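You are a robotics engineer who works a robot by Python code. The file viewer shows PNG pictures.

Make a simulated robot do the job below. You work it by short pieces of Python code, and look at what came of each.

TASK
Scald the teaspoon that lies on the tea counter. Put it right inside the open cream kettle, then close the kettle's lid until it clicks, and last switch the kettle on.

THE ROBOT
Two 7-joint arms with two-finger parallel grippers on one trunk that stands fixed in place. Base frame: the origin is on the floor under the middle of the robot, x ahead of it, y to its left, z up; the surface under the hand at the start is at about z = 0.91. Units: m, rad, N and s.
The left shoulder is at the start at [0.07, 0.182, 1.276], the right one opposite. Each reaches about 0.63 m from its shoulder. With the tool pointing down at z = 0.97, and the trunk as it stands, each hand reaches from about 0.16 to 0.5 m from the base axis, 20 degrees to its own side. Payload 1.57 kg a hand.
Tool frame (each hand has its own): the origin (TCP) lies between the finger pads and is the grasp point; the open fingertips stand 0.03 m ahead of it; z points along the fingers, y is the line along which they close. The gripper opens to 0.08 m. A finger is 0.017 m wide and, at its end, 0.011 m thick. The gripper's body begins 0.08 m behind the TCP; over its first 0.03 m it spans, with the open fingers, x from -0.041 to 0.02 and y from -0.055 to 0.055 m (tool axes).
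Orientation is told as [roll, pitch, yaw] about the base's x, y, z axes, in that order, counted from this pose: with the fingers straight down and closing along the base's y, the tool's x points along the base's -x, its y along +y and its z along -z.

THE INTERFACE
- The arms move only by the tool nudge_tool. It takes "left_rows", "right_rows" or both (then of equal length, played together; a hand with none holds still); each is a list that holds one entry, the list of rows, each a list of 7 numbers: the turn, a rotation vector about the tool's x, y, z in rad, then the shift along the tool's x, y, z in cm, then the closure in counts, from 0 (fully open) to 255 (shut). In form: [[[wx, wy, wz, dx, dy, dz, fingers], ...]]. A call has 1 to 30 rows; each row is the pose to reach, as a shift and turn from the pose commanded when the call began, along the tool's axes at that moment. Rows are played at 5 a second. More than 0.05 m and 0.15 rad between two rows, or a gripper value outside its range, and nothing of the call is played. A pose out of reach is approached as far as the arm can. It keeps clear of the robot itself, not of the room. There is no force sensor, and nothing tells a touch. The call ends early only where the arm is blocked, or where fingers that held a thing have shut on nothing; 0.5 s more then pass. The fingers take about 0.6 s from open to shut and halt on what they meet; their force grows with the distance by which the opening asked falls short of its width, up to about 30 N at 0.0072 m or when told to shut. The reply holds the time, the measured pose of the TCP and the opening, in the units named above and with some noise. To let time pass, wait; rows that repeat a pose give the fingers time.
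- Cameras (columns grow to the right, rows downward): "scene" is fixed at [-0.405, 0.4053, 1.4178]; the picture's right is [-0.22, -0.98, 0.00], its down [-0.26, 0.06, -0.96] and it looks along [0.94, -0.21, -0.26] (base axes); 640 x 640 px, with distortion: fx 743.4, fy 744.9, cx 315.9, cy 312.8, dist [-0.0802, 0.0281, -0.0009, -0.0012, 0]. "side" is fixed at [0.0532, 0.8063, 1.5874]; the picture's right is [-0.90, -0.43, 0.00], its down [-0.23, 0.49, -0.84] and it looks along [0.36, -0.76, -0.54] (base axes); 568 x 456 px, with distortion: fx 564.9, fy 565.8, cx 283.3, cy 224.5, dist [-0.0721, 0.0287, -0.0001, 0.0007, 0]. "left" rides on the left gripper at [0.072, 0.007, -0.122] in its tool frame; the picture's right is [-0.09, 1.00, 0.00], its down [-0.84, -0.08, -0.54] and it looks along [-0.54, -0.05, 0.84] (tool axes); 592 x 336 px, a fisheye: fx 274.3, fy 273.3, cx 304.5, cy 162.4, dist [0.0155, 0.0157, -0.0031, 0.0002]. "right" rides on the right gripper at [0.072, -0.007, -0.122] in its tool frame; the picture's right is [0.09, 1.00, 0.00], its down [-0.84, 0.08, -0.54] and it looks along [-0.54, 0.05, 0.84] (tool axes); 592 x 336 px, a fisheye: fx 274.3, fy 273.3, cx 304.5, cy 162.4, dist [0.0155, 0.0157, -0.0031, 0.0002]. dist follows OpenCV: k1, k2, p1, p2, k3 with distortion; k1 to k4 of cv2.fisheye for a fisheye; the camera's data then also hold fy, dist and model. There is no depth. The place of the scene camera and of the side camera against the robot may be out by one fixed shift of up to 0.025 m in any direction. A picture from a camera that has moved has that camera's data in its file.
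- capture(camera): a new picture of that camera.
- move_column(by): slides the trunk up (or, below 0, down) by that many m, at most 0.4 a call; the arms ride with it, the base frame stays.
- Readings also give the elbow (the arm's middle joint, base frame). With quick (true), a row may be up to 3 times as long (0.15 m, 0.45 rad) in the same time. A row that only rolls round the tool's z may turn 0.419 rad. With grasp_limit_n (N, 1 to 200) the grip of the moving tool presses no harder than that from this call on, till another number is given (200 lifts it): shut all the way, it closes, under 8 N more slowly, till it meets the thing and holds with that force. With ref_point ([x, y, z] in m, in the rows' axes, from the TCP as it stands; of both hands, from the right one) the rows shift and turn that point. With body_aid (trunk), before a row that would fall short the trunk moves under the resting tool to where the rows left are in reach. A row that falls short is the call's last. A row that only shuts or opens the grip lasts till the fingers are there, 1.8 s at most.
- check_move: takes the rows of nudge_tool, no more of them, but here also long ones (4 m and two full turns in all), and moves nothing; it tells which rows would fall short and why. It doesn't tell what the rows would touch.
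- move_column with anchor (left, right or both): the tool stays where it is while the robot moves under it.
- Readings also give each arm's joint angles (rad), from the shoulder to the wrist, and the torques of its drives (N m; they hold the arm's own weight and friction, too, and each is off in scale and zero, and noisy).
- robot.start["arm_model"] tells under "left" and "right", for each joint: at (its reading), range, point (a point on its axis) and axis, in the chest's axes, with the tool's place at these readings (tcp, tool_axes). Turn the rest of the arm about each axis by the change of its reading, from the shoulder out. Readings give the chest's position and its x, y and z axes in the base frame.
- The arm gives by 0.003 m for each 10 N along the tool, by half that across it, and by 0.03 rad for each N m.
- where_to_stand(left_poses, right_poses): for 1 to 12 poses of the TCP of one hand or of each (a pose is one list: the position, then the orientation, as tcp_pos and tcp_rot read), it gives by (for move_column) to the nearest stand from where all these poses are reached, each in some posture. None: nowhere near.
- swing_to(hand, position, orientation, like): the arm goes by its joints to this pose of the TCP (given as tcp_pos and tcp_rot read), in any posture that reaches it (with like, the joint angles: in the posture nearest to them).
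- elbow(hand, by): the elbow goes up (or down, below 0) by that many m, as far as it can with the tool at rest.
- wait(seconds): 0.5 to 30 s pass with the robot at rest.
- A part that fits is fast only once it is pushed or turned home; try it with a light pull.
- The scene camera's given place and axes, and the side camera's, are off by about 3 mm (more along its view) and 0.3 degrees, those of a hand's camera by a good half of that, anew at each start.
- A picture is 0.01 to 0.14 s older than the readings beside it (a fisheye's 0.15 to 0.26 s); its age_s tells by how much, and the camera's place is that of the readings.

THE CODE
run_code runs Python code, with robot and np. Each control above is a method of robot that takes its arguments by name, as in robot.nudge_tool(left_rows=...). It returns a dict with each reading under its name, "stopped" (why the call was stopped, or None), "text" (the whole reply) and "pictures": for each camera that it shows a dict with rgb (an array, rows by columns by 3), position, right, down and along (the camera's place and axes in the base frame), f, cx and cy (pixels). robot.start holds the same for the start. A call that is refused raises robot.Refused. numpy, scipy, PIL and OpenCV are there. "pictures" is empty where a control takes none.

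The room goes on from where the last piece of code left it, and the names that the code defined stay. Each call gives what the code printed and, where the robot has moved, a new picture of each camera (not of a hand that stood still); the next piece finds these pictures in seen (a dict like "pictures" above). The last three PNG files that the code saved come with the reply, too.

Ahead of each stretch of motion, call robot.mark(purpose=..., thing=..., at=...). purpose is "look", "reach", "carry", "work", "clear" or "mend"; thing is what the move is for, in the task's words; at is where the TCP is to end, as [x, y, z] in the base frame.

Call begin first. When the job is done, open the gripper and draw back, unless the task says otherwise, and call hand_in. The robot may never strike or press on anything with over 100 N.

Request:
begin()

```text
The code runs in /workdir/runs/start0.
time: 0.0
left_tcp_pos: [0.1318, 0.1871, 1.3399]
left_tcp_rot: [-0.001, 0.002, 0.001]
left_finger_gap: 0.08
left_joint angles: [0.443, 2.454, 0.677, 1.906, -0.199, 2.011, -2.314]
left_joint torques: [0.34, 1.56, 0.7, -2.32, 0.01, -0.03, -0.02]
left_elbow: [0.0076, 0.3089, 1.4468]
right_tcp_pos: [0.3307, 0.0116, 1.3123]
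right_tcp_rot: [-0.003, 0.002, -0.002]
right_finger_gap: 0.0799
right_joint angles: [2.347, -0.112, -1.599, 0.794, -0.899, 2.002, -2.094]
right_joint torques: [5.09, 1.56, 1.2, -1.7, -0.01, -0.05, -0.01]
right_elbow: [0.2232, -0.1348, 1.427]
trunk travel left (down, up): [-0.914, 0.026]
chest position: [0.0019, 0.0026, 1.2766]
chest axes: [[1.0, 0.0004, -0.0013], [-0.0004, 1.0, -0.0012], [0.0013, 0.0012, 1.0]]
at 0 s; pictures: scene, right, left, side
```

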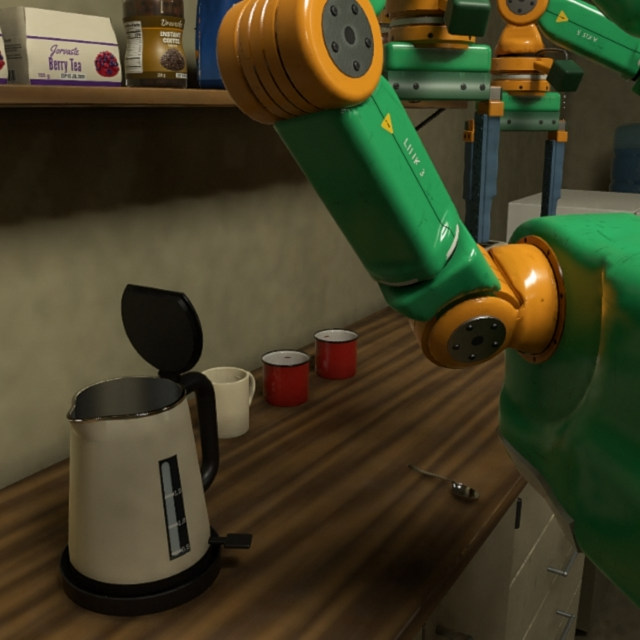

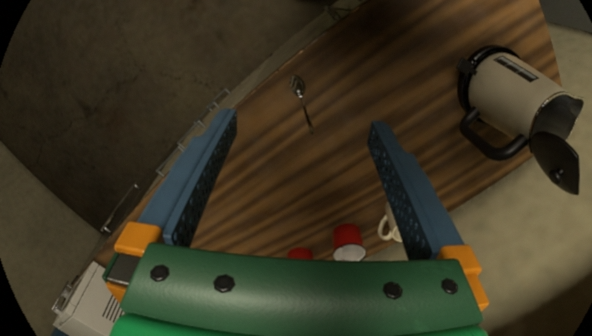

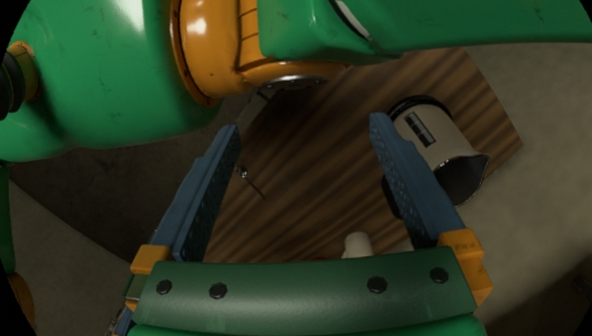

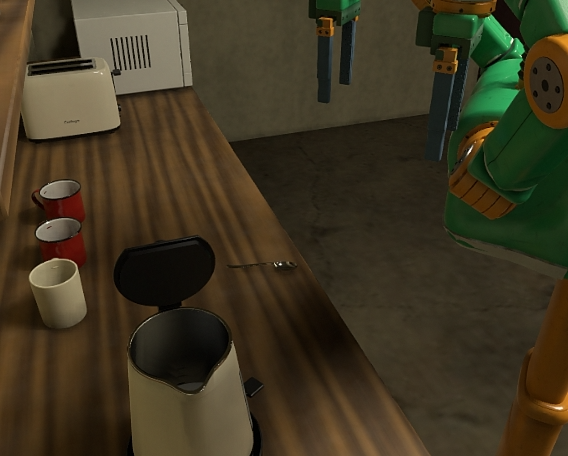

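```python
import numpy as np, cv2, json
from PIL import Image
S=robot.start
print(S.keys())
for k,p in S['pictures'].items():
    print(k,{a:(b if a!='rgb' else b.shape) for a,b in p.items()})
print(S['arm_model'])
def crop(p,box,sc,name):
    im=Image.fromarray(p['rgb']).crop(box)
    im=im.resize((int(im.width*sc),int(im.height*sc)),Image.BICUBIC); im.save(name)
crop(S['pictures']['scene'],(40,260,300,630),3,'a.png')
crop(S['pictures']['side'],(90,210,330,456),4,'b.png')
crop(S['pictures']['right'],(420,20,592,220),5,'c.png')
```

```text
dict_keys(['stopped', 'text', 'time', 'left_tcp_pos', 'left_tcp_rot', 'left_finger_gap', 'left_joint angles', 'left_joint torques', 'left_elbow', 'right_tcp_pos', 'right_tcp_rot', 'right_finger_gap', 'right_joint angles', 'right_joint torques', 'right_elbow', 'trunk travel left (down, up)', 'chest position', 'chest axes', 'pictures', 'arm_model'])
scene {'position': array([-0.405 ,  0.4053,  1.4178]), 'right': array([-0.2186, -0.9758,  0.    ]), 'down': array([-0.2561,  0.0574, -0.965 ]), 'along': array([ 0.9416, -0.2109, -0.2624]), 'f': 743.4, 'cx': 315.9, 'cy': 312.8, 'fy': 744.9, 'dist': array([-0.0802,  0.0281, -0.0009, -0.0012,  0.    ]), 'model': 'radial', 'age_s': 0.038, 'rgb': (640, 640, 3)}
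right {'position': array([0.258 , 0.0045, 1.4352]), 'right': array([-0.0922,  0.9957, -0.0014]), 'down': array([0.8385, 0.0784, 0.5391]), 'along': array([ 0.537 ,  0.0486, -0.8421]), 'f': 274.3, 'cx': 304.5, 'cy': 162.4, 'fy': 273.3, 'dist': array([ 0.0155,  0.0157, -0.0031,  0.0002]), 'model': 'fisheye', 'age_s': 0.216, 'rgb': (336, 592, 3)}
left {'position': array([0.0596, 0.1954, 1.4615]), 'right': array([ 9.200e-02,  9.958e-01, -2.000e-04]), 'down': array([ 0.8371, -0.0772,  0.5415]), 'along': array([ 0.5393, -0.05  , -0.8407]), 'f': 274.3, 'cx': 304.5, 'cy': 162.4, 'fy': 273.3, 'dist': array([ 0.0155,  0.0157, -0.0031,  0.0002]), 'model': 'fisheye', 'age_s': 0.198, 'rgb': (336, 592, 3)}
side {'position': array([0.0532, 0.8063, 1.5874]), 'right': array([-0.9031, -0.4294,  0.    ]), 'down': array([-0.233,  0.49 , -0.84 ]), 'along': array([ 0.3607, -0.7586, -0.5426]), 'f': 564.9, 'cx': 283.3, 'cy': 224.5, 'fy': 565.8, 'dist': array([-0.0721,  0.0287, -0.0001,  0.0007,  0.    ]), 'model': 'radial', 'age_s': 0.04, 'rgb': (456, 568, 3)}
{'left': {'at': [0.44314, 2.45358, 0.67632, 1.90573, -0.19914, 2.00992, -2.31483], 'range': [[-1.15192, 2.96706], [-0.40143, 2.56563], [-2.56563, 2.56563], [0.03491, 2.51327], [-2.86234, 2.86234], [-2.00713, 2.00713], [-3.00197, 3.00197]], 'point': [[0.0684, 0.1282, 0.0], [0.0684, 0.1804, 0.0001], [0.0466, 0.222, 0.0459], [0.0077, 0.3081, 0.1681], [0.0442, 0.275, 0.2155], [0.1282, 0.1837, 0.2738], [0.1283, 0.1837, 0.2188]], 'axis': [[0.0, -1.0, -0.0012], [0.9028, -0.0005, 0.43], [0.3322, -0.6341, -0.6983], [0.778, 0.6027, -0.1772], [-0.6128, 0.6659, -0.4255], [0.7353, 0.6778, 0.0019], [-0.0016, -0.001, 1.0]], 'slides': [False, False, False, False, False, False, False], 'tcp': [0.1285, 0.1839, 0.0638], 'tool_axes': [[-1.0, -0.0007, -0.0016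], [-0.0007, 1.0, 0.001], [0.0016, 0.001, -1.0]]}, 'right': {'at': [2.34677, -0.11188, -1.59907, 0.79465, -0.89884, 2.00137, -2.09387], 'range': [[-1.15192, 2.96706], [-0.40143, 2.56563], [-2.56563, 2.56563], [0.03491, 2.51327], [-2.86234, 2.86234], [-2.00713, 2.00713], [-3.00197, 3.00197]], 'point': [[0.0684, -0.1314, -0.0003], [0.0684, -0.1836, -0.0003], [0.1148, -0.1764, 0.0453], [0.2217, -0.1372, 0.1497], [0.2633, -0.1002, 0.1894], [0.3255, 0.0076, 0.2468], [0.3255, 0.0077, 0.1918]], 'axis': [[0.0, -1.0, -0.0012], [0.7013, 0.0009, -0.7129], [0.7084, 0.1108, 0.697], [-0.7032, 0.0273, 0.7104], [0.4537, 0.7866, 0.4189], [-0.8662, 0.4997, -0.0003], [0.0011, 0.0012, -1.0]], 'slides': [False, False, False, False, False, False, False], 'tcp': [0.3257, 0.0078, 0.0368], 'tool_axes': [[-1.0, 0.0002, -0.0011], [0.0002, 1.0, 0.0012], [0.0011, 0.0012, -1.0]]}}
at 0 s; pictures: a.png, b.png, c.png
```

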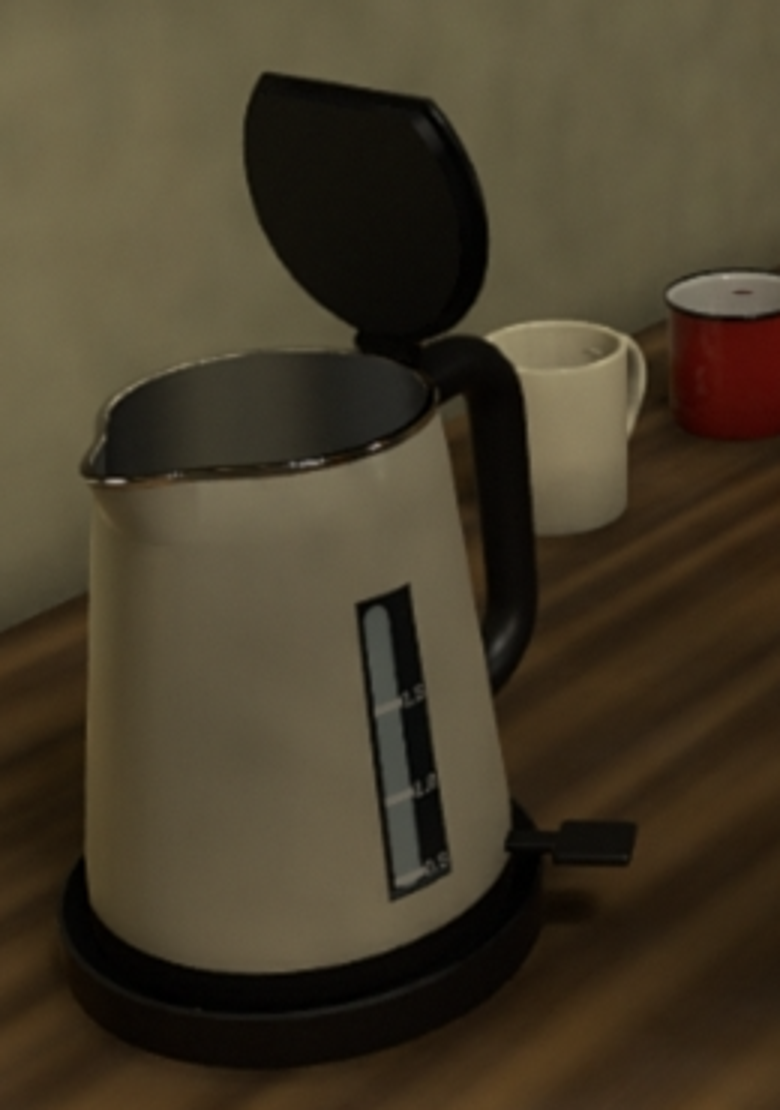

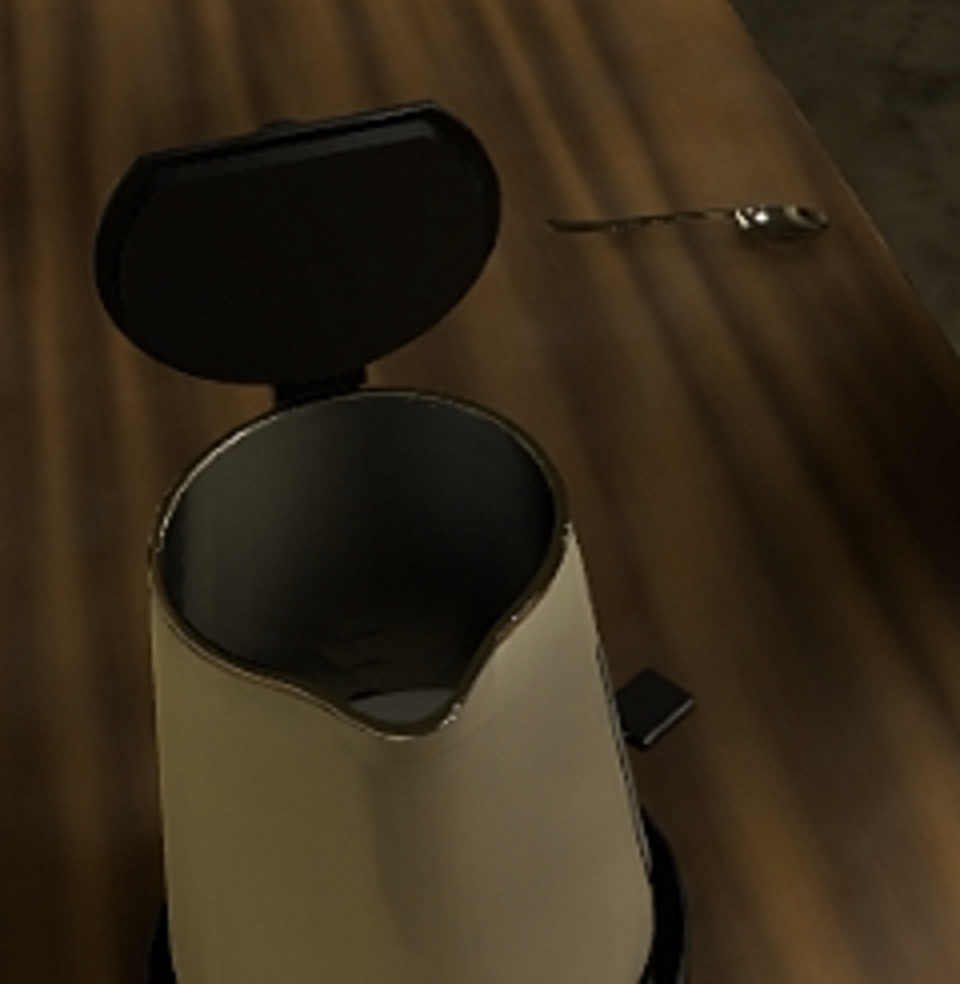

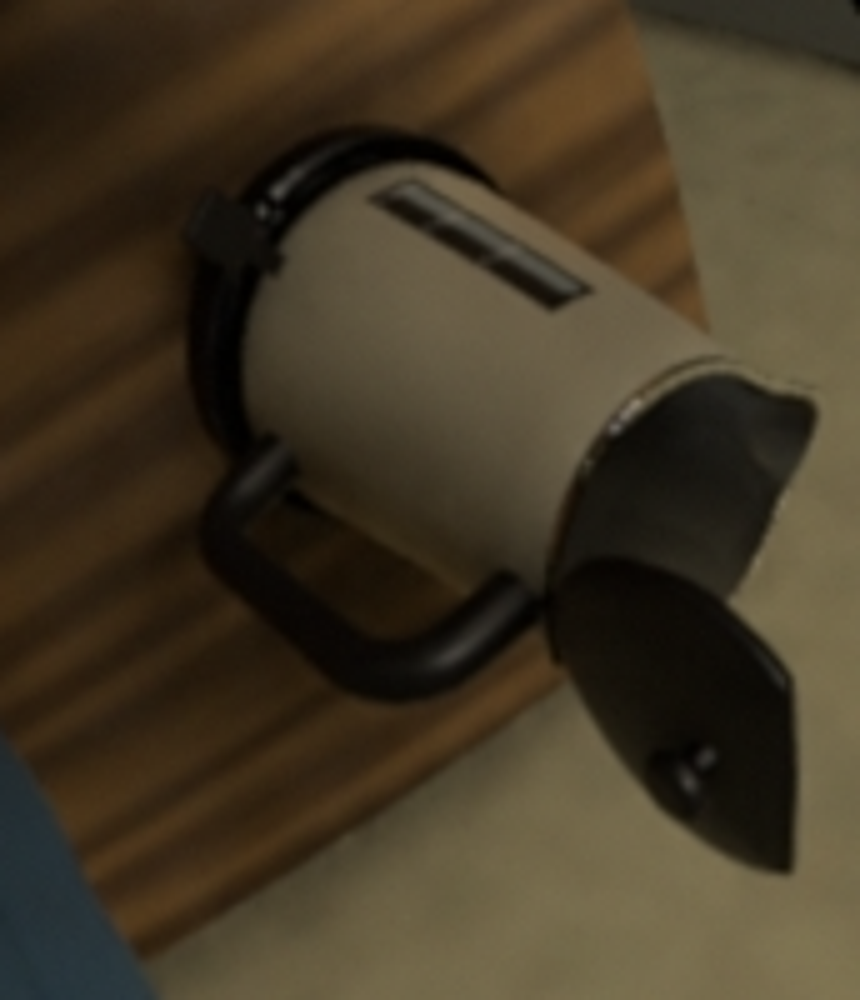

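```python
from scipy.spatial.transform import Rotation as R
from scipy.optimize import least_squares
def avg(cam,n=8):
    ps=[robot.capture(camera=cam)['pictures'][cam] for i in range(n)]
    p=dict(ps[-1]); p['rgbf']=np.mean([q['rgb'].astype(float) for q in ps],0); p['rgb']=p['rgbf'].round().astype(np.uint8)
    for k in ['position','right','down','along']:
        p[k]=np.mean([q[k] for q in ps],0)
    return p
def ray(p,u,v):
    K=np.array([[p['f'],0,p['cx']],[0,p['fy'],p['cy']],[0,0,1]]); pt=np.array([[[u,v]]],float)
    if p['model']=='fisheye': q=cv2.fisheye.undistortPoints(pt,K,np.array(p['dist']))[0,0]
    else: q=cv2.undistortPoints(pt,K,np.array(p['dist']))[0,0]
    d=q[0]*p['right']+q[1]*p['down']+p['along']; return np.array(p['position']),d/np.linalg.norm(d)
def proj(p,X):
    X=np.atleast_2d(X)-p['position']; c=np.stack([X@p['right'],X@p['down'],X@p['along']],1)
    if p['model']=='fisheye':
        r=np.hypot(c[:,0],c[:,1]); th=np.arctan2(r,c[:,2]); k=p['dist']
        td=th*(1+k[0]*th**2+k[1]*th**4+k[2]*th**6+k[3]*th**8); s=td/np.maximum(r,1e-9)
        return np.stack([p['f']*c[:,0]*s+p['cx'],p['fy']*c[:,1]*s+p['cy']],1)
    x=c[:,0]/c[:,2];y=c[:,1]/c[:,2];r2=x*x+y*y;k1,k2,p1,p2,k3=p['dist']
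    g=1+k1*r2+k2*r2**2+k3*r2**3
    xd=x*g+2*p1*x*y+p2*(r2+2*x*x); yd=y*g+p1*(r2+2*y*y)+2*p2*x*y
    return np.stack([p['f']*xd+p['cx'],p['fy']*yd+p['cy']],1)
def onz(p,u,v,z):
    o,d=ray(p,u,v); return o+d*(z-o[2])/d[2]
def tri(obs):
    A=np.zeros((3,3));b=np.zeros(3)
    for p,u,v in obs:
        o,d=ray(p,u,v); M=np.eye(3)-np.outer(d,d); A+=M;b+=M@o
    X=np.linalg.solve(A,b)
    return X,[np.round(proj(p,X)[0]-[u,v],1) for p,u,v in obs]
from PIL import ImageDraw
def view(p,box,sc,name,gamma=0.65,pts=None,lines=None,grid=10):
    a=p.get('rgbf',p['rgb']).astype(float)
    a=(255*(a/255)**gamma).clip(0,255).astype(np.uint8)
    im=Image.fromarray(a).crop(box); im=im.resize((int(im.width*sc),int(im.height*sc)),Image.BICUBIC)
    d=ImageDraw.Draw(im)
    T=lambda u,v:((u+.5-box[0])*sc,(v+.5-box[1])*sc)
    if grid:
        for u in range((box[0]//grid+1)*grid,box[2],grid):
            x=T(u,0)[0]; d.line([x,0,x,8],fill='yellow'); d.text((x+2,8),str(u),fill='yellow')
            for v in range((box[1]//grid+1)*grid,box[3],grid):
                y=T(u,v)[1]; d.point([x,y],fill='yellow');d.point([x+1,y],fill='yellow')
        for v in range((box[1]//grid+1)*grid,box[3],grid):
            y=T(0,v)[1]; d.line([0,y,8,y],fill='yellow'); d.text((10,y-5),str(v),fill='yellow')
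    if pts is not None:
        for u,v in proj(p,pts):
            x,y=T(u,v); d.ellipse([x-2,y-2,x+2,y+2],fill='red')
    if lines is not None:
        for L in lines:
            d.line([T(u,v) for u,v in proj(p,L)],fill='cyan',width=1)
    im.save(name)
P0={c:avg(c) for c in ['scene','side','left','right']}
view(P0['scene'],(395,445,495,515),10,'a.png')
view(P0['side'],(215,240,315,290),10,'b.png')
view(P0['right'],(270,60,340,145),10,'c.png')
print(robot.capture(camera='side')['text'])
```

```text
taken
at 0 s; pictures: a.png, b.png, c.png
```

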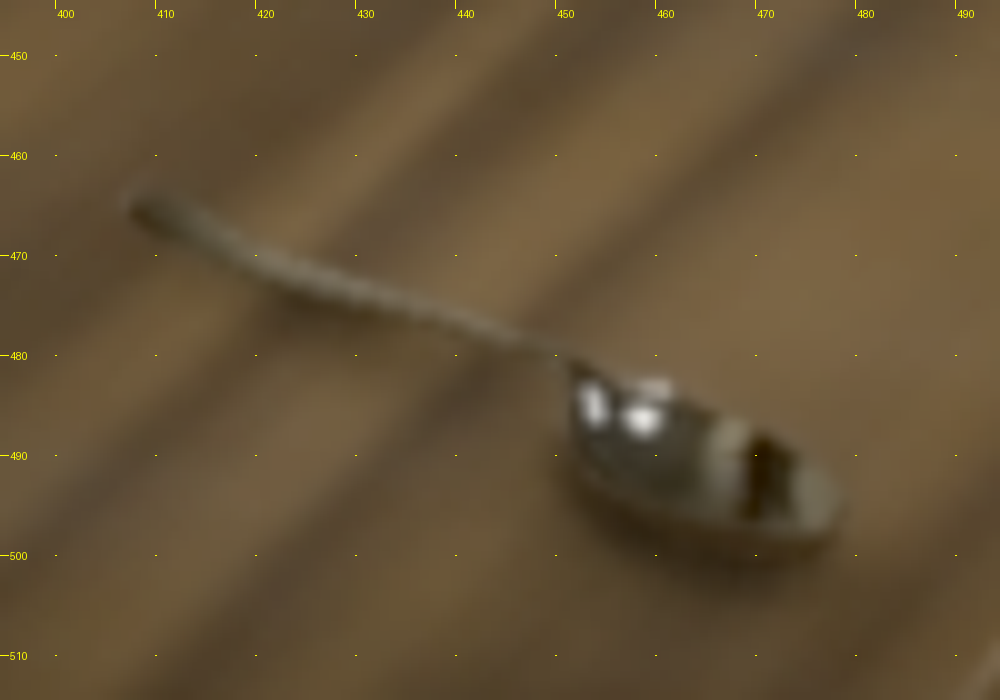

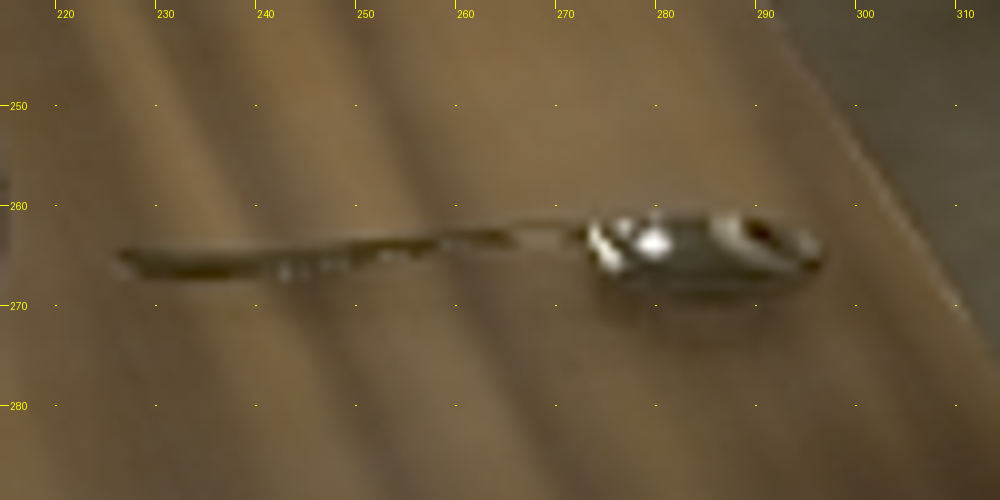

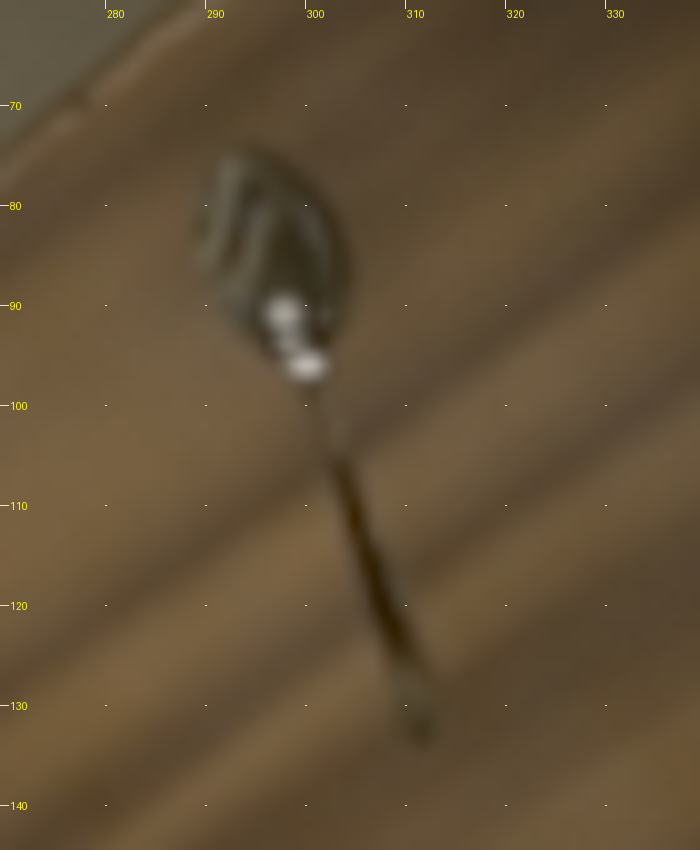

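```python
view(P0['left'],(225,155,275,205),16,'a.png',gamma=.5)
view(P0['scene'],(55,275,225,435),6,'b.png',gamma=.5)
view(P0['side'],(105,225,275,405),6,'c.png',gamma=.5)
```

```text
at 0 s; pictures: a.png, b.png, c.png
```

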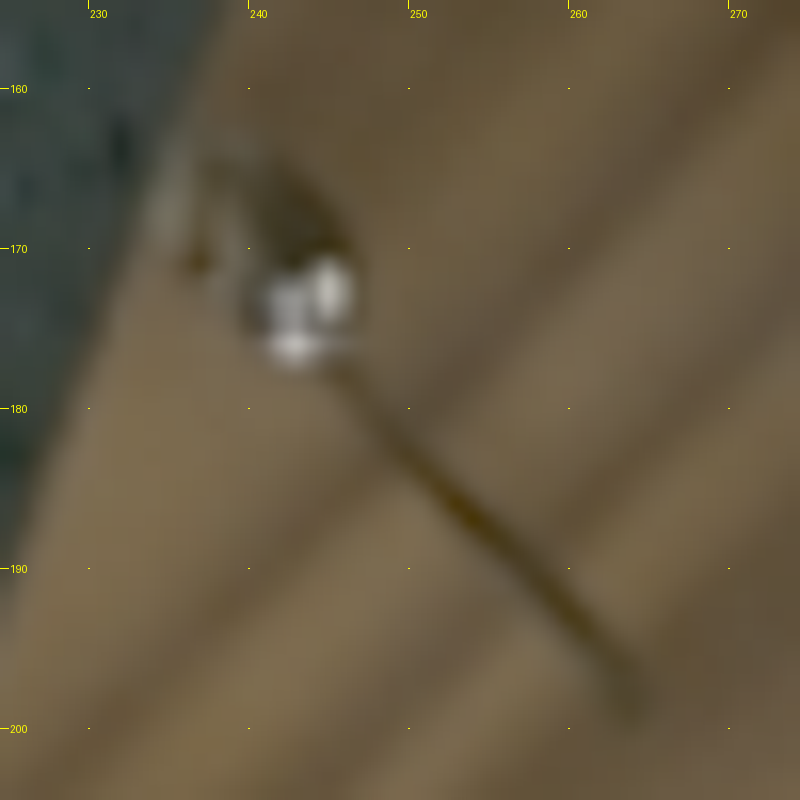

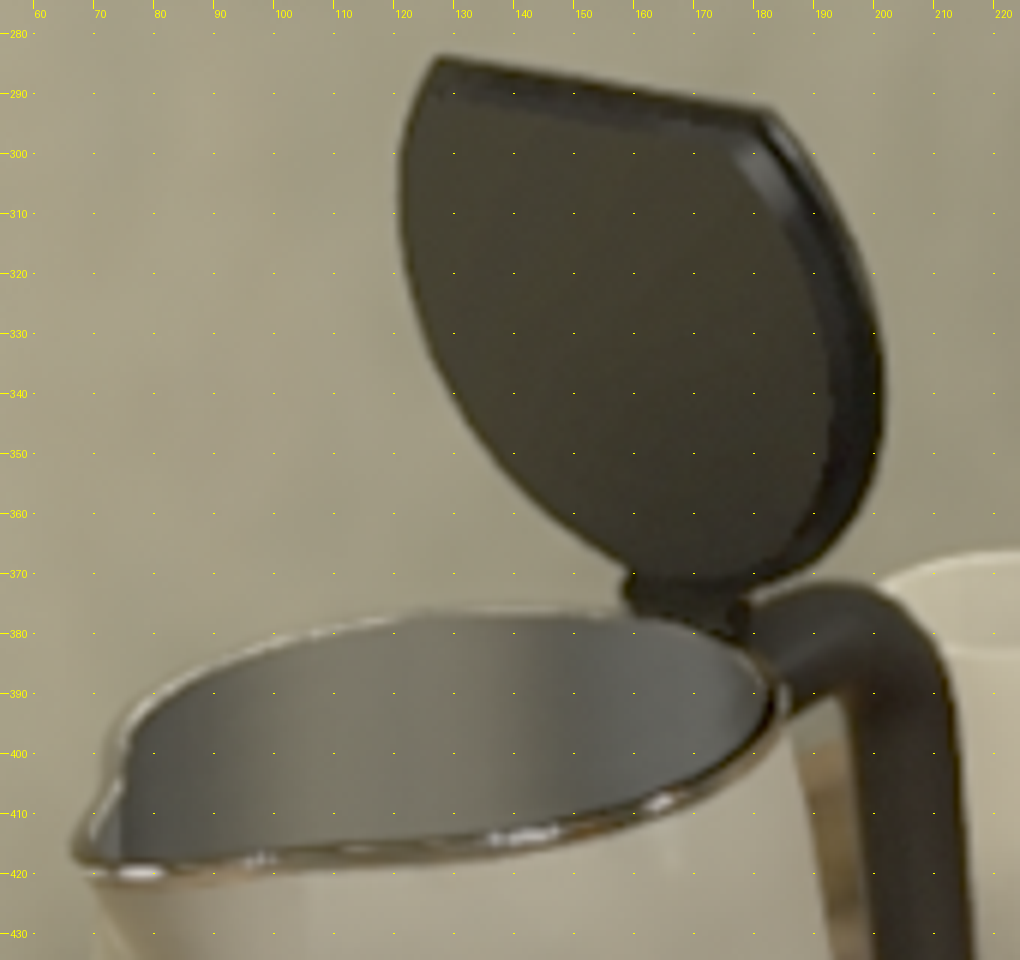

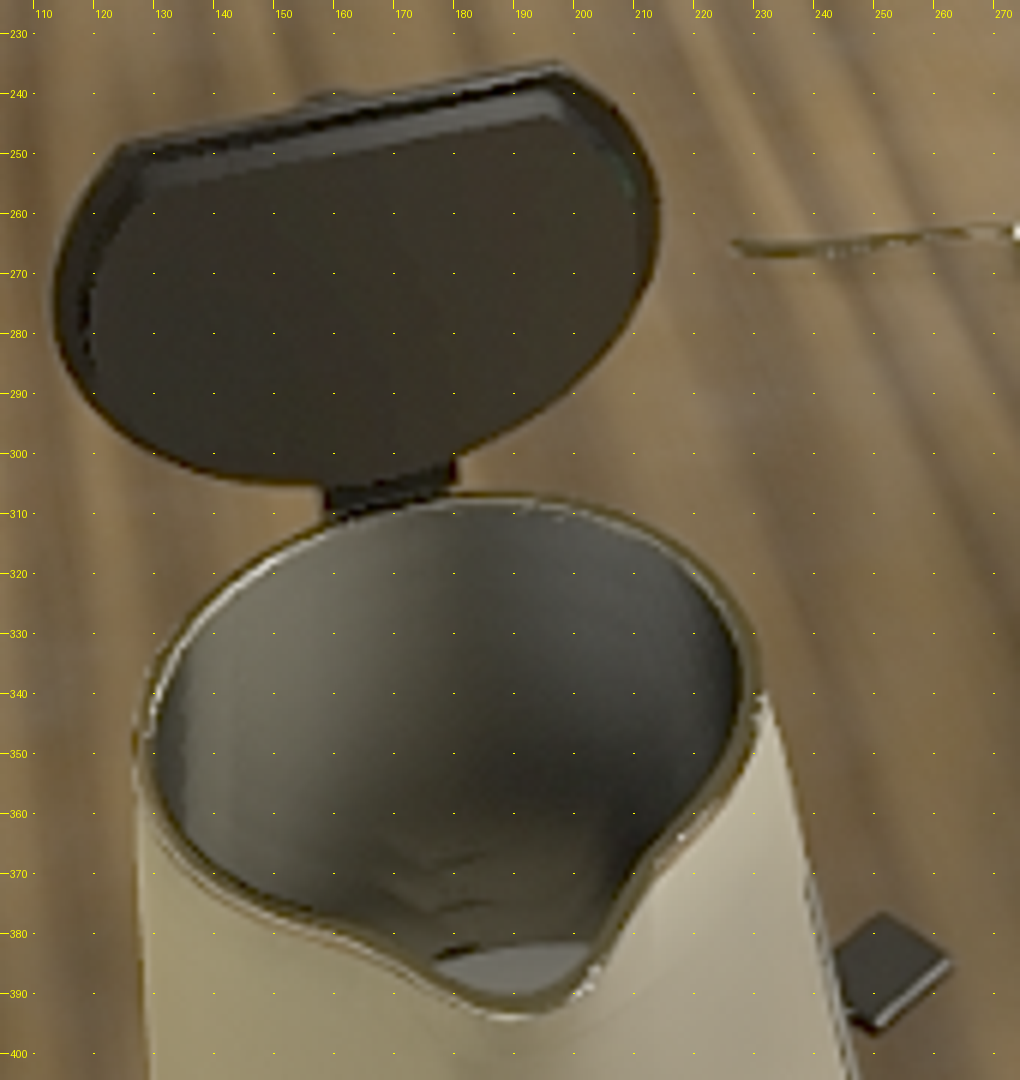

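```python
view(P0['left'],(365,85,505,225),7,'a.png',gamma=.5)
view(P0['scene'],(150,445,270,595),7,'b.png',gamma=.5)
view(P0['right'],(445,35,592,205),6,'c.png',gamma=.5)
```

```text
at 0 s; pictures: a.png, b.png, c.png
```

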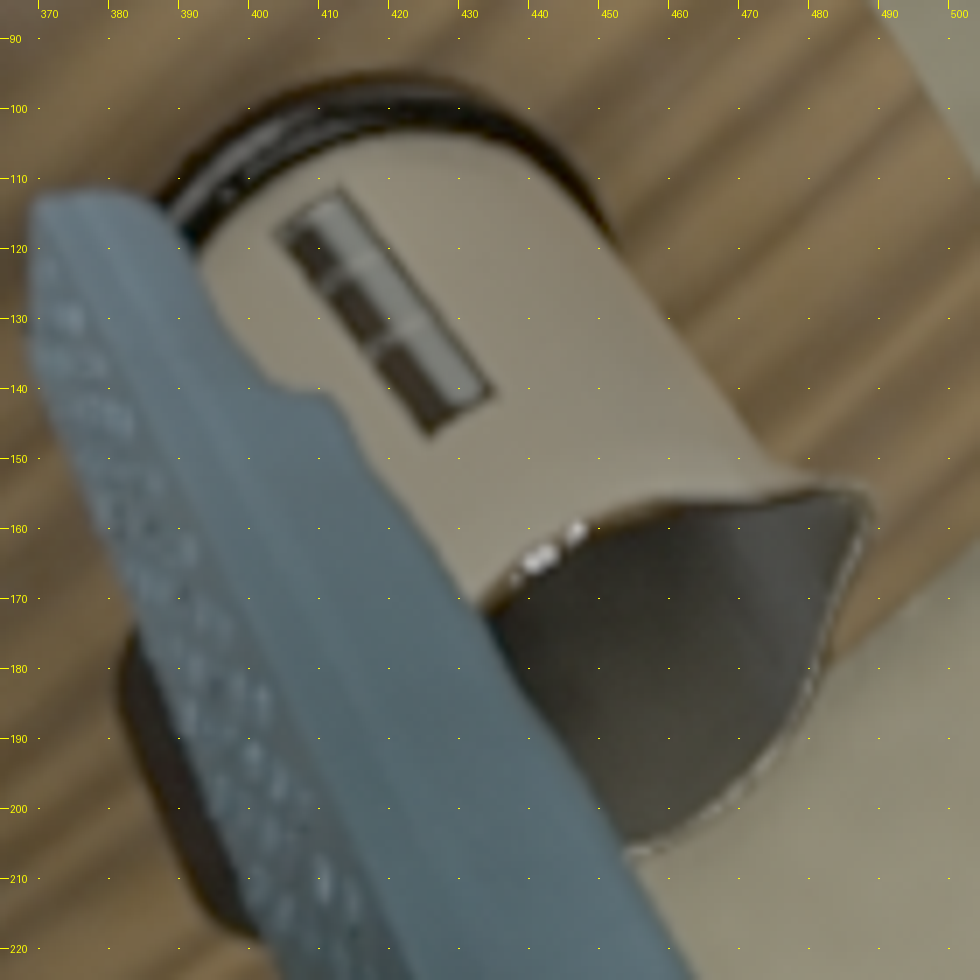

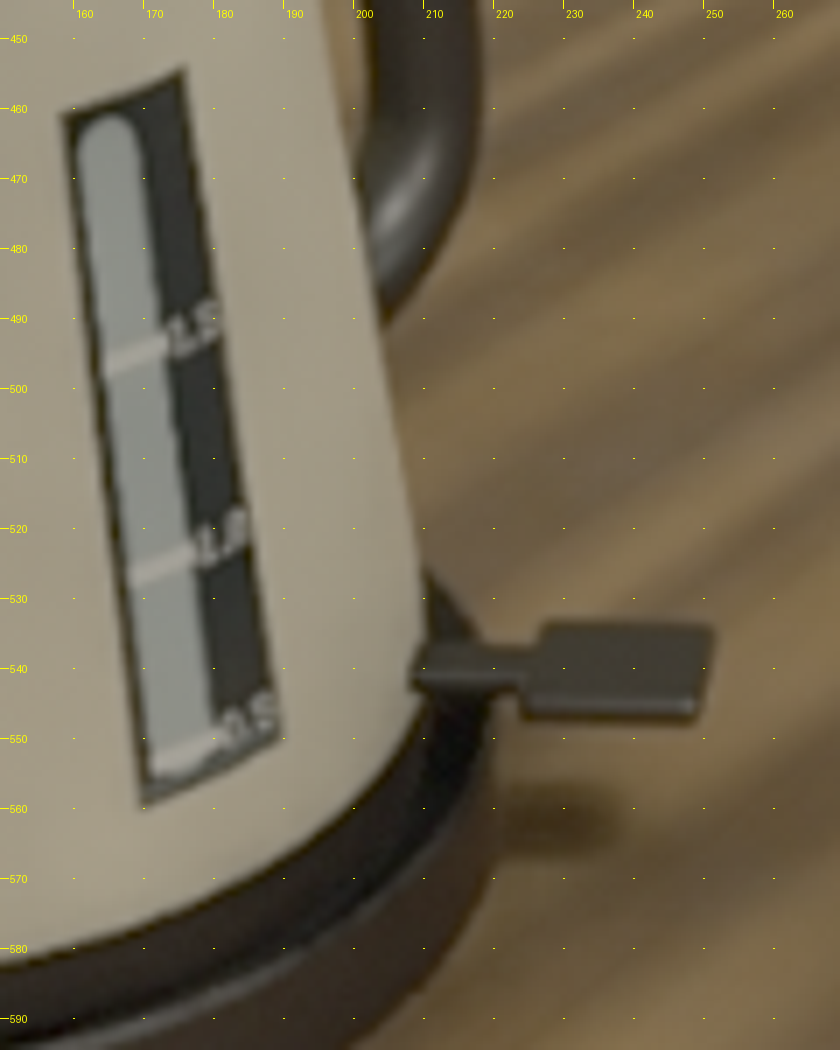

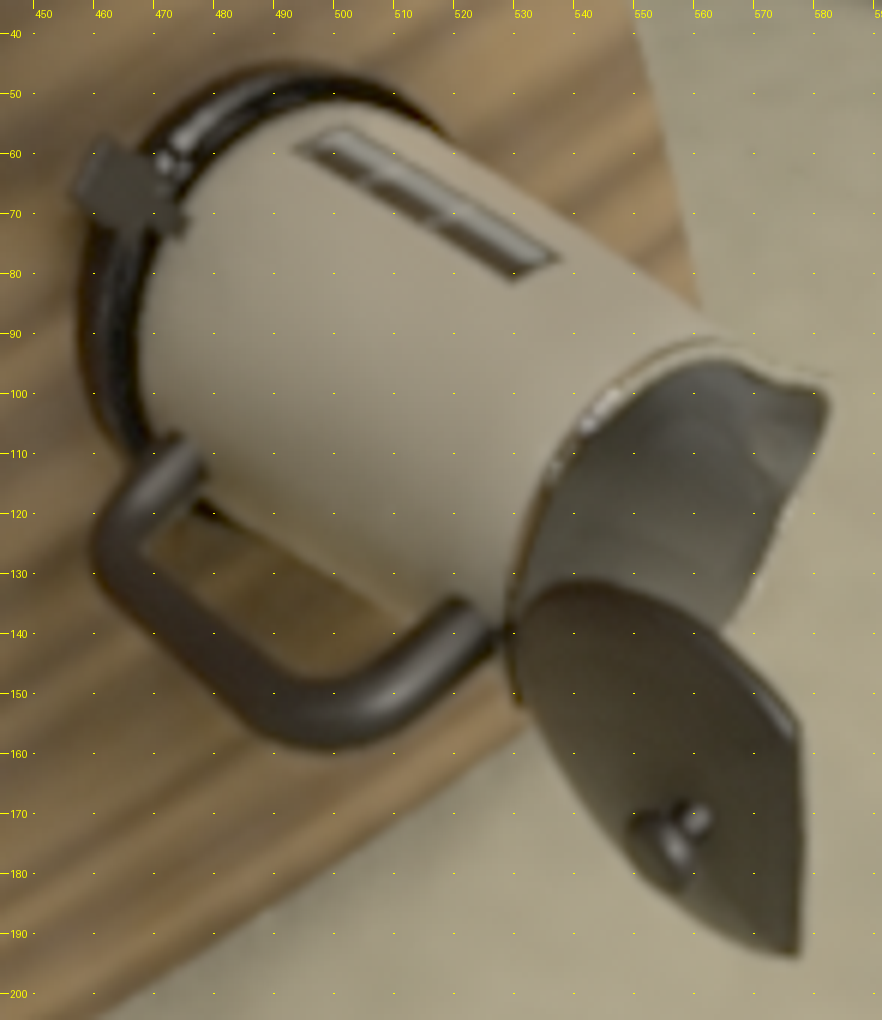

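```python
def toolR(rot): return R.from_euler('xyz',rot).as_matrix()@np.diag([-1,1,-1.])
def fingerlines(pos,rot,gap):
    Rm=toolR(rot);L=[]
    for s in (1,-1):
        q=np.array([[-.0085,s*gap/2,.03],[.0085,s*gap/2,.03],[.0085,s*(gap/2+.011),.03],[-.0085,s*(gap/2+.011),.03],[-.0085,s*gap/2,.03]])
        L.append(q@Rm.T+pos)
    return L
FL=fingerlines(S['left_tcp_pos'],S['left_tcp_rot'],.08)+fingerlines(S['right_tcp_pos'],S['right_tcp_rot'],.08)
view(P0['side'],(300,40,480,180),6,'a.png',gamma=.5,lines=FL)
view(P0['scene'],(450,160,580,260),8,'b.png',gamma=.5,lines=FL)
view(P0['right'],(200,90,420,170),5,'c.png',gamma=.5,lines=FL[2:])
```

```text
at 0 s; pictures: a.png, b.png, c.png
```

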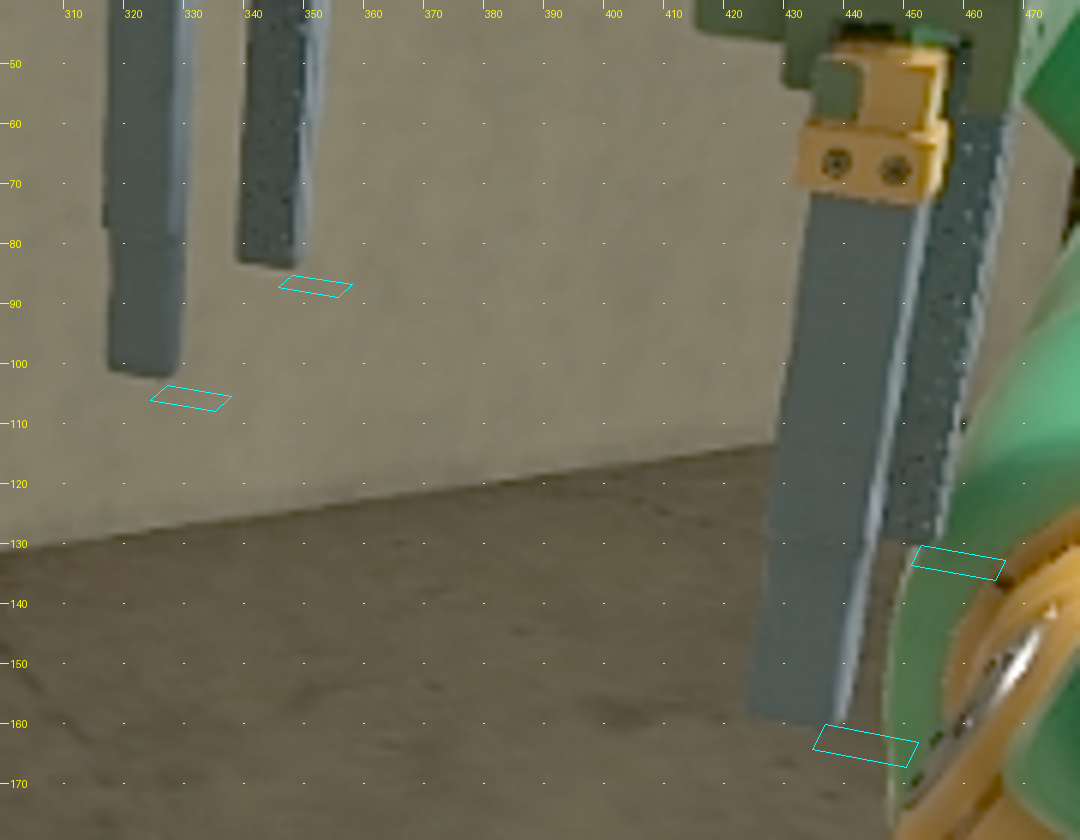

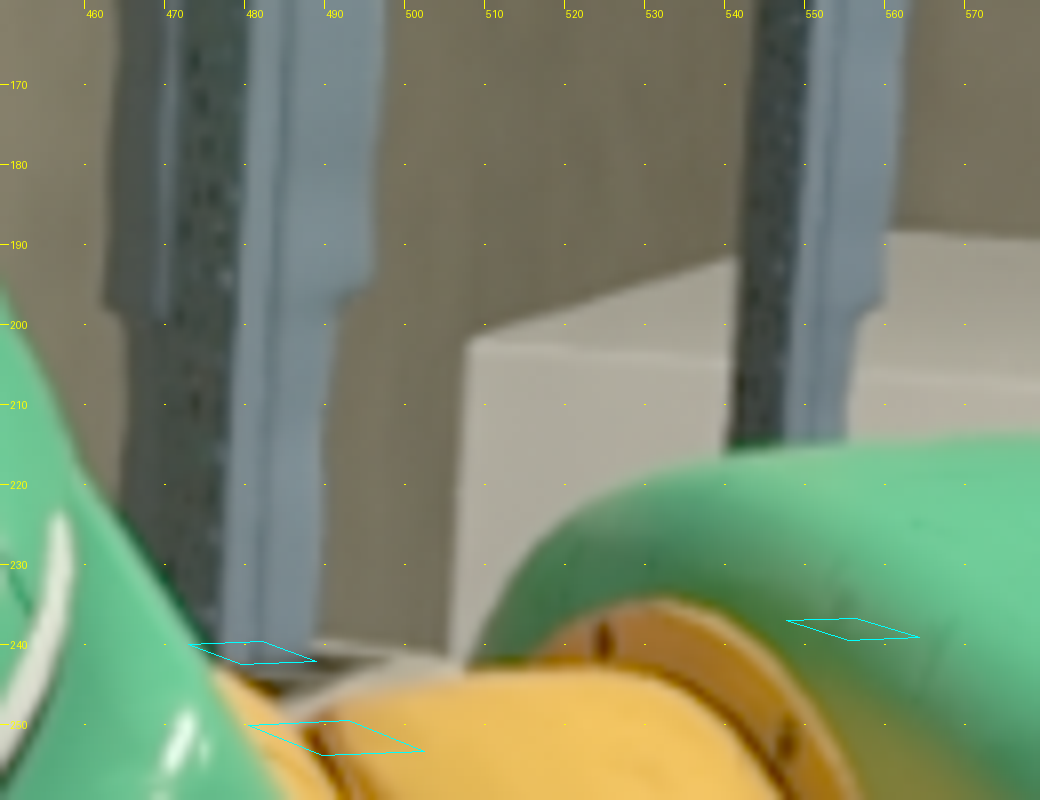

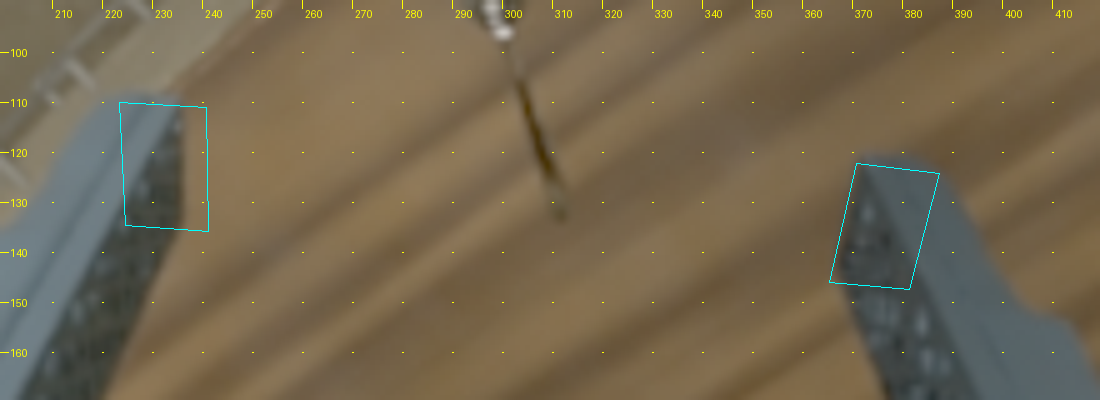

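```python
OBS={
'sp_end':dict(scene=(407,464.5),side=(226,265),right=(311.8,134),left=(264.3,200)),
'sp_tip':dict(scene=(478.3,496),side=(297,265),right=(292.8,74)),
'sp_neck':dict(scene=(451.5,481),side=(273,262.7),right=(300.7,97.5),left=(245.3,177.5)),
'lidA':dict(scene=(127.5,283.5),side=(125,249),right=(577.5,194)),
'lidB':dict(scene=(182,292.8),side=(197.5,235.5),right=(577.5,155)),
'gTL':dict(scene=(158,461),right=(538.5,77.5),left=(435.5,140.7)),
'gTR':dict(scene=(176,454),right=(530,81.5),left=(425.7,147.3)),
'gBL':dict(scene=(169.5,560),right=(501,55),left=(413,111)),
'gBR':dict(scene=(189.7,550.3),right=(492.5,59),left=(403,117.5)),
'swFO':dict(scene=(251.5,534),side=(251.5,376.3),right=(455.5,66.5)),
'swNO':dict(scene=(249,545.3),side=(263,384.3),right=(461.5,57)),
'swNI':dict(scene=(224,545),side=(250,395)),
'spout':dict(scene=(70,418.5),side=(193,393),left=(487,154.5),right=(583,98)),
'hA':dict(scene=(159,371),side=(158.3,305.5)),
'hB':dict(scene=(179,375),side=(180.5,301)),
}
Rr=toolR(S['right_tcp_rot']);Rl=toolR(S['left_tcp_rot']);pr=np.array(S['right_tcp_pos']);pl=np.array(S['left_tcp_pos'])
KN=[('side',pr+Rr@[0,.051,.03],(322.7,102)),('side',pr+Rr@[0,-.04,.03],(343.8,83.7)),('side',pl+Rl@[0,.051,.03],(431.5,159.5)),
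    ('scene',pl+Rl@[.0085,-.0455,.03],(482.5,242.3))]
cams=['scene','side','left','right']
def adj(p,dp,dr):
    q=dict(p); q['position']=p['position']+dp; M=R.from_rotvec(dr).as_matrix()
    for k in ['right','down','along']: q[k]=M@p[k]
    return q
names=list(OBS)
X0=np.array([tri([(P0[c],*uv) for c,uv in OBS[n].items()])[0] for n in names])
def unpack(x,shared):
    sh=x[:6].reshape(2,3); c=x[6:30].reshape(4,6); X=x[30:].reshape(-1,3)
    C={}
    for i,k in enumerate(cams):
        C[k]=adj(P0[k],c[i,:3]+((sh[0] if shared else sh[i]) if i<2 else 0),c[i,3:])
    return sh,c,X,C
def res(x,shared):
    sh,c,X,C=unpack(x,shared); r=[sh.ravel()/.015]
    for i in range(4):
        k=1 if i<2 else .6
        r+= [c[i,:3]/(.0025*k),c[i,3:]/(.004*k)]
    for n,Xi in zip(names,X):
        for k,uv in OBS[n].items(): r.append((proj(C[k],Xi)[0]-uv)/.7)
    for k,Xi,uv in KN: r.append((proj(C[k],Xi)[0]-uv)/1.0)
    return np.concatenate(r)
for shared in (False,True):
    s=least_squares(res,np.r_[np.zeros(30),X0.ravel()],args=(shared,),loss='soft_l1')
    sh,c,X,C=unpack(s.x,shared); print(shared,s.cost,sh.round(4),c.round(4),sep='\n')
    for n,Xi in zip(names,X): print(n,Xi.round(4),[tuple((proj(C[k],Xi)[0]-uv).round(1).tolist()) for k,uv in OBS[n].items()])
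    print([(proj(C[k],Xi)[0]-uv).round(1) for k,Xi,uv in KN])
F=dict(zip(names,X))
```

```text
False
16.748708945829232
[[-0.0114 -0.0029 -0.0067]
 [-0.0133 -0.0036 -0.0057]]
[[-0.0003 -0.0001 -0.0002 -0.0008  0.0011 -0.0054]
 [-0.0003 -0.0001 -0.0001 -0.0002  0.0036  0.0037]
 [-0.0001  0.0001  0.0004  0.0001 -0.0002  0.0007]
 [ 0.0035  0.0003 -0.0001  0.0002 -0.0019 -0.001 ]]
sp_end [0.5268 0.045  0.9056] [(0.9, -0.1), (-0.1, 0.4), (0.3, 0.3), (0.3, 0.0)]
sp_tip [ 0.3949 -0.0063  0.9172] [(-0.4, 0.4), (0.4, -0.7), (-0.1, 0.2)]
sp_neck [0.4393 0.013  0.9195] [(0.0, -0.0), (-0.4, -0.0), (0.0, -0.6), (-0.1, 0.2)]
lidA [0.411  0.4265 1.2257] [(0.1, -0.0), (-0.5, -0.3), (0.0, -1.7)]
lidB [0.3529 0.3696 1.2256] [(0.0, 0.2), (0.3, 0.1), (0.2, 0.9)]
gTL [0.2885 0.4052 1.0673] [(-0.2, -0.2), (-0.4, -0.3), (0.1, 0.0)]
gTR [0.2999 0.3867 1.068 ] [(-0.4, -0.3), (-0.5, -0.4), (-0.3, -0.1)]
gBL [0.2777 0.4001 0.9567] [(0.1, 0.1), (0.4, 0.3), (-0.2, -0.0)]
gBR [0.2906 0.3785 0.9578] [(-0.3, -0.2), (-0.3, -0.1), (-0.2, -0.2)]
swFO [0.3272 0.3062 0.9454] [(0.1, 0.2), (0.1, -0.0), (0.3, 0.5)]
swNO [0.3049 0.3125 0.9457] [(-0.2, -0.0), (0.1, -0.0), (-0.2, 0.0)]
swNI [0.3121 0.3392 0.9456] [(0.2, -0.3), (0.0, 0.7)]
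spout [0.293  0.4875 1.1182] [(0.1, 1.1), (0.3, -0.3), (0.8, 0.2), (0.1, 1.9)]
hA [0.4017 0.3976 1.1244] [(0.2, -0.4), (-0.0, 0.5)]
hB [0.3836 0.3763 1.1236] [(-0.2, 0.3), (0.0, -0.4)]
[array([-0.8,  0.1]), array([-0.1, -0.1]), array([-0.1,  0.3]), array([ 0.1, -0.3])]
True
16.43815629646266
[[-0.0129 -0.0028 -0.0062]
 [-0.      0.     -0.    ]]
[[ 0.0003 -0.     -0.0005 -0.001   0.0011 -0.0051]
 [-0.0006 -0.0001  0.0003 -0.0005  0.0039  0.0034]
 [-0.0002  0.0002  0.0004  0.0002 -0.0001  0.0007]
 [ 0.0035  0.0003 -0.0001  0.0002 -0.0019 -0.001 ]]
sp_end [0.5269 0.045  0.9054] [(0.9, -0.1), (-0.1, 0.4), (0.4, 0.2), (0.3, 0.0)]
sp_tip [ 0.3949 -0.0064  0.9169] [(-0.4, 0.4), (0.4, -0.7), (-0.1, 0.2)]
sp_neck [0.4394 0.0129 0.9192] [(0.0, -0.0), (-0.4, -0.0), (0.0, -0.6), (-0.1, 0.2)]
lidA [0.4112 0.4269 1.2255] [(0.1, 0.0), (-0.5, -0.3), (0.0, -1.7)]
lidB [0.353  0.37   1.2254] [(0.0, 0.3), (0.3, 0.1), (0.2, 0.9)]
gTL [0.2886 0.4055 1.0669] [(-0.1, -0.2), (-0.4, -0.3), (0.1, 0.0)]
gTR [0.3    0.387  1.0676] [(-0.4, -0.3), (-0.5, -0.4), (-0.2, -0.1)]
gBL [0.2777 0.4004 0.9563] [(0.1, 0.1), (0.4, 0.3), (-0.2, -0.0)]
gBR [0.2906 0.3788 0.9573] [(-0.3, -0.2), (-0.3, -0.1), (-0.2, -0.2)]
swFO [0.3272 0.3064 0.945 ] [(0.1, 0.2), (0.1, -0.0), (0.3, 0.5)]
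swNO [0.3049 0.3127 0.9453] [(-0.2, -0.1), (0.1, -0.0), (-0.2, 0.0)]
swNI [0.3122 0.3394 0.9452] [(0.2, -0.3), (0.0, 0.7)]
spout [0.293  0.488  1.1179] [(0.1, 1.0), (0.3, -0.3), (0.9, 0.2), (0.1, 2.0)]
hA [0.4019 0.3979 1.1242] [(0.2, -0.4), (-0.0, 0.5)]
hB [0.3837 0.3767 1.1234] [(-0.2, 0.3), (0.0, -0.4)]
[array([-0.7,  0.1]), array([-0.1, -0.1]), array([-0.1,  0.2]), array([ 0. , -0.2])]
at 0 s; pictures: none, as the robot has not moved
```

```python
rim={'side':[(128.5,347),(131,335),(140,324),(150,316),(170,309),(190,307.5),(205,310.5),(220,320),(228,332),(229.5,342),(226,353),(129.5,358),(136,369),(146,376)],
     'scene':[(80,391),(90,385),(105,380),(125,376.5),(145,376),(180,386),(184,392),(178,401),(165,408),(150,412.5),(135,414.5)]}
def f(x):
    return [np.hypot(*(onz(C[k],u,v,x[2])[:2]-x[:2]))-x[3] for k in rim for u,v in rim[k]]
s=least_squares(f,[.35,.43,1.12,.06]);print(s.x,np.round(s.fun,4)); KC=s.x.copy()
def circ(c,r,z): 
    t=np.linspace(0,2*np.pi,80);return np.stack([c[0]+r*np.cos(t),c[1]+r*np.sin(t),z+0*t],1)
L=[circ(KC,KC[3],KC[2]),circ(KC,.09,.905),circ(KC,.09,.925)]
view(C['scene'],(40,270,280,630),3,'a.png',gamma=.5,lines=L,grid=20)
view(C['side'],(0,0,568,456),2,'b.png',gamma=.5,lines=L,grid=20)
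view(C['scene'],(0,0,640,640),1.7,'c.png',gamma=.5,lines=L,grid=20)
```

```text
[0.3495273  0.43178031 1.11780298 0.05815438] [-0.0013 -0.0001 -0.0003  0.001   0.0002  0.0002  0.     -0.0011 -0.0005
  0.0004  0.0007 -0.0005  0.0008  0.0013 -0.0012 -0.0003  0.0003  0.0008
  0.0002 -0.0011  0.0004  0.0004  0.0005  0.0004 -0.0013]
at 0 s; pictures: a.png, b.png, c.png
```

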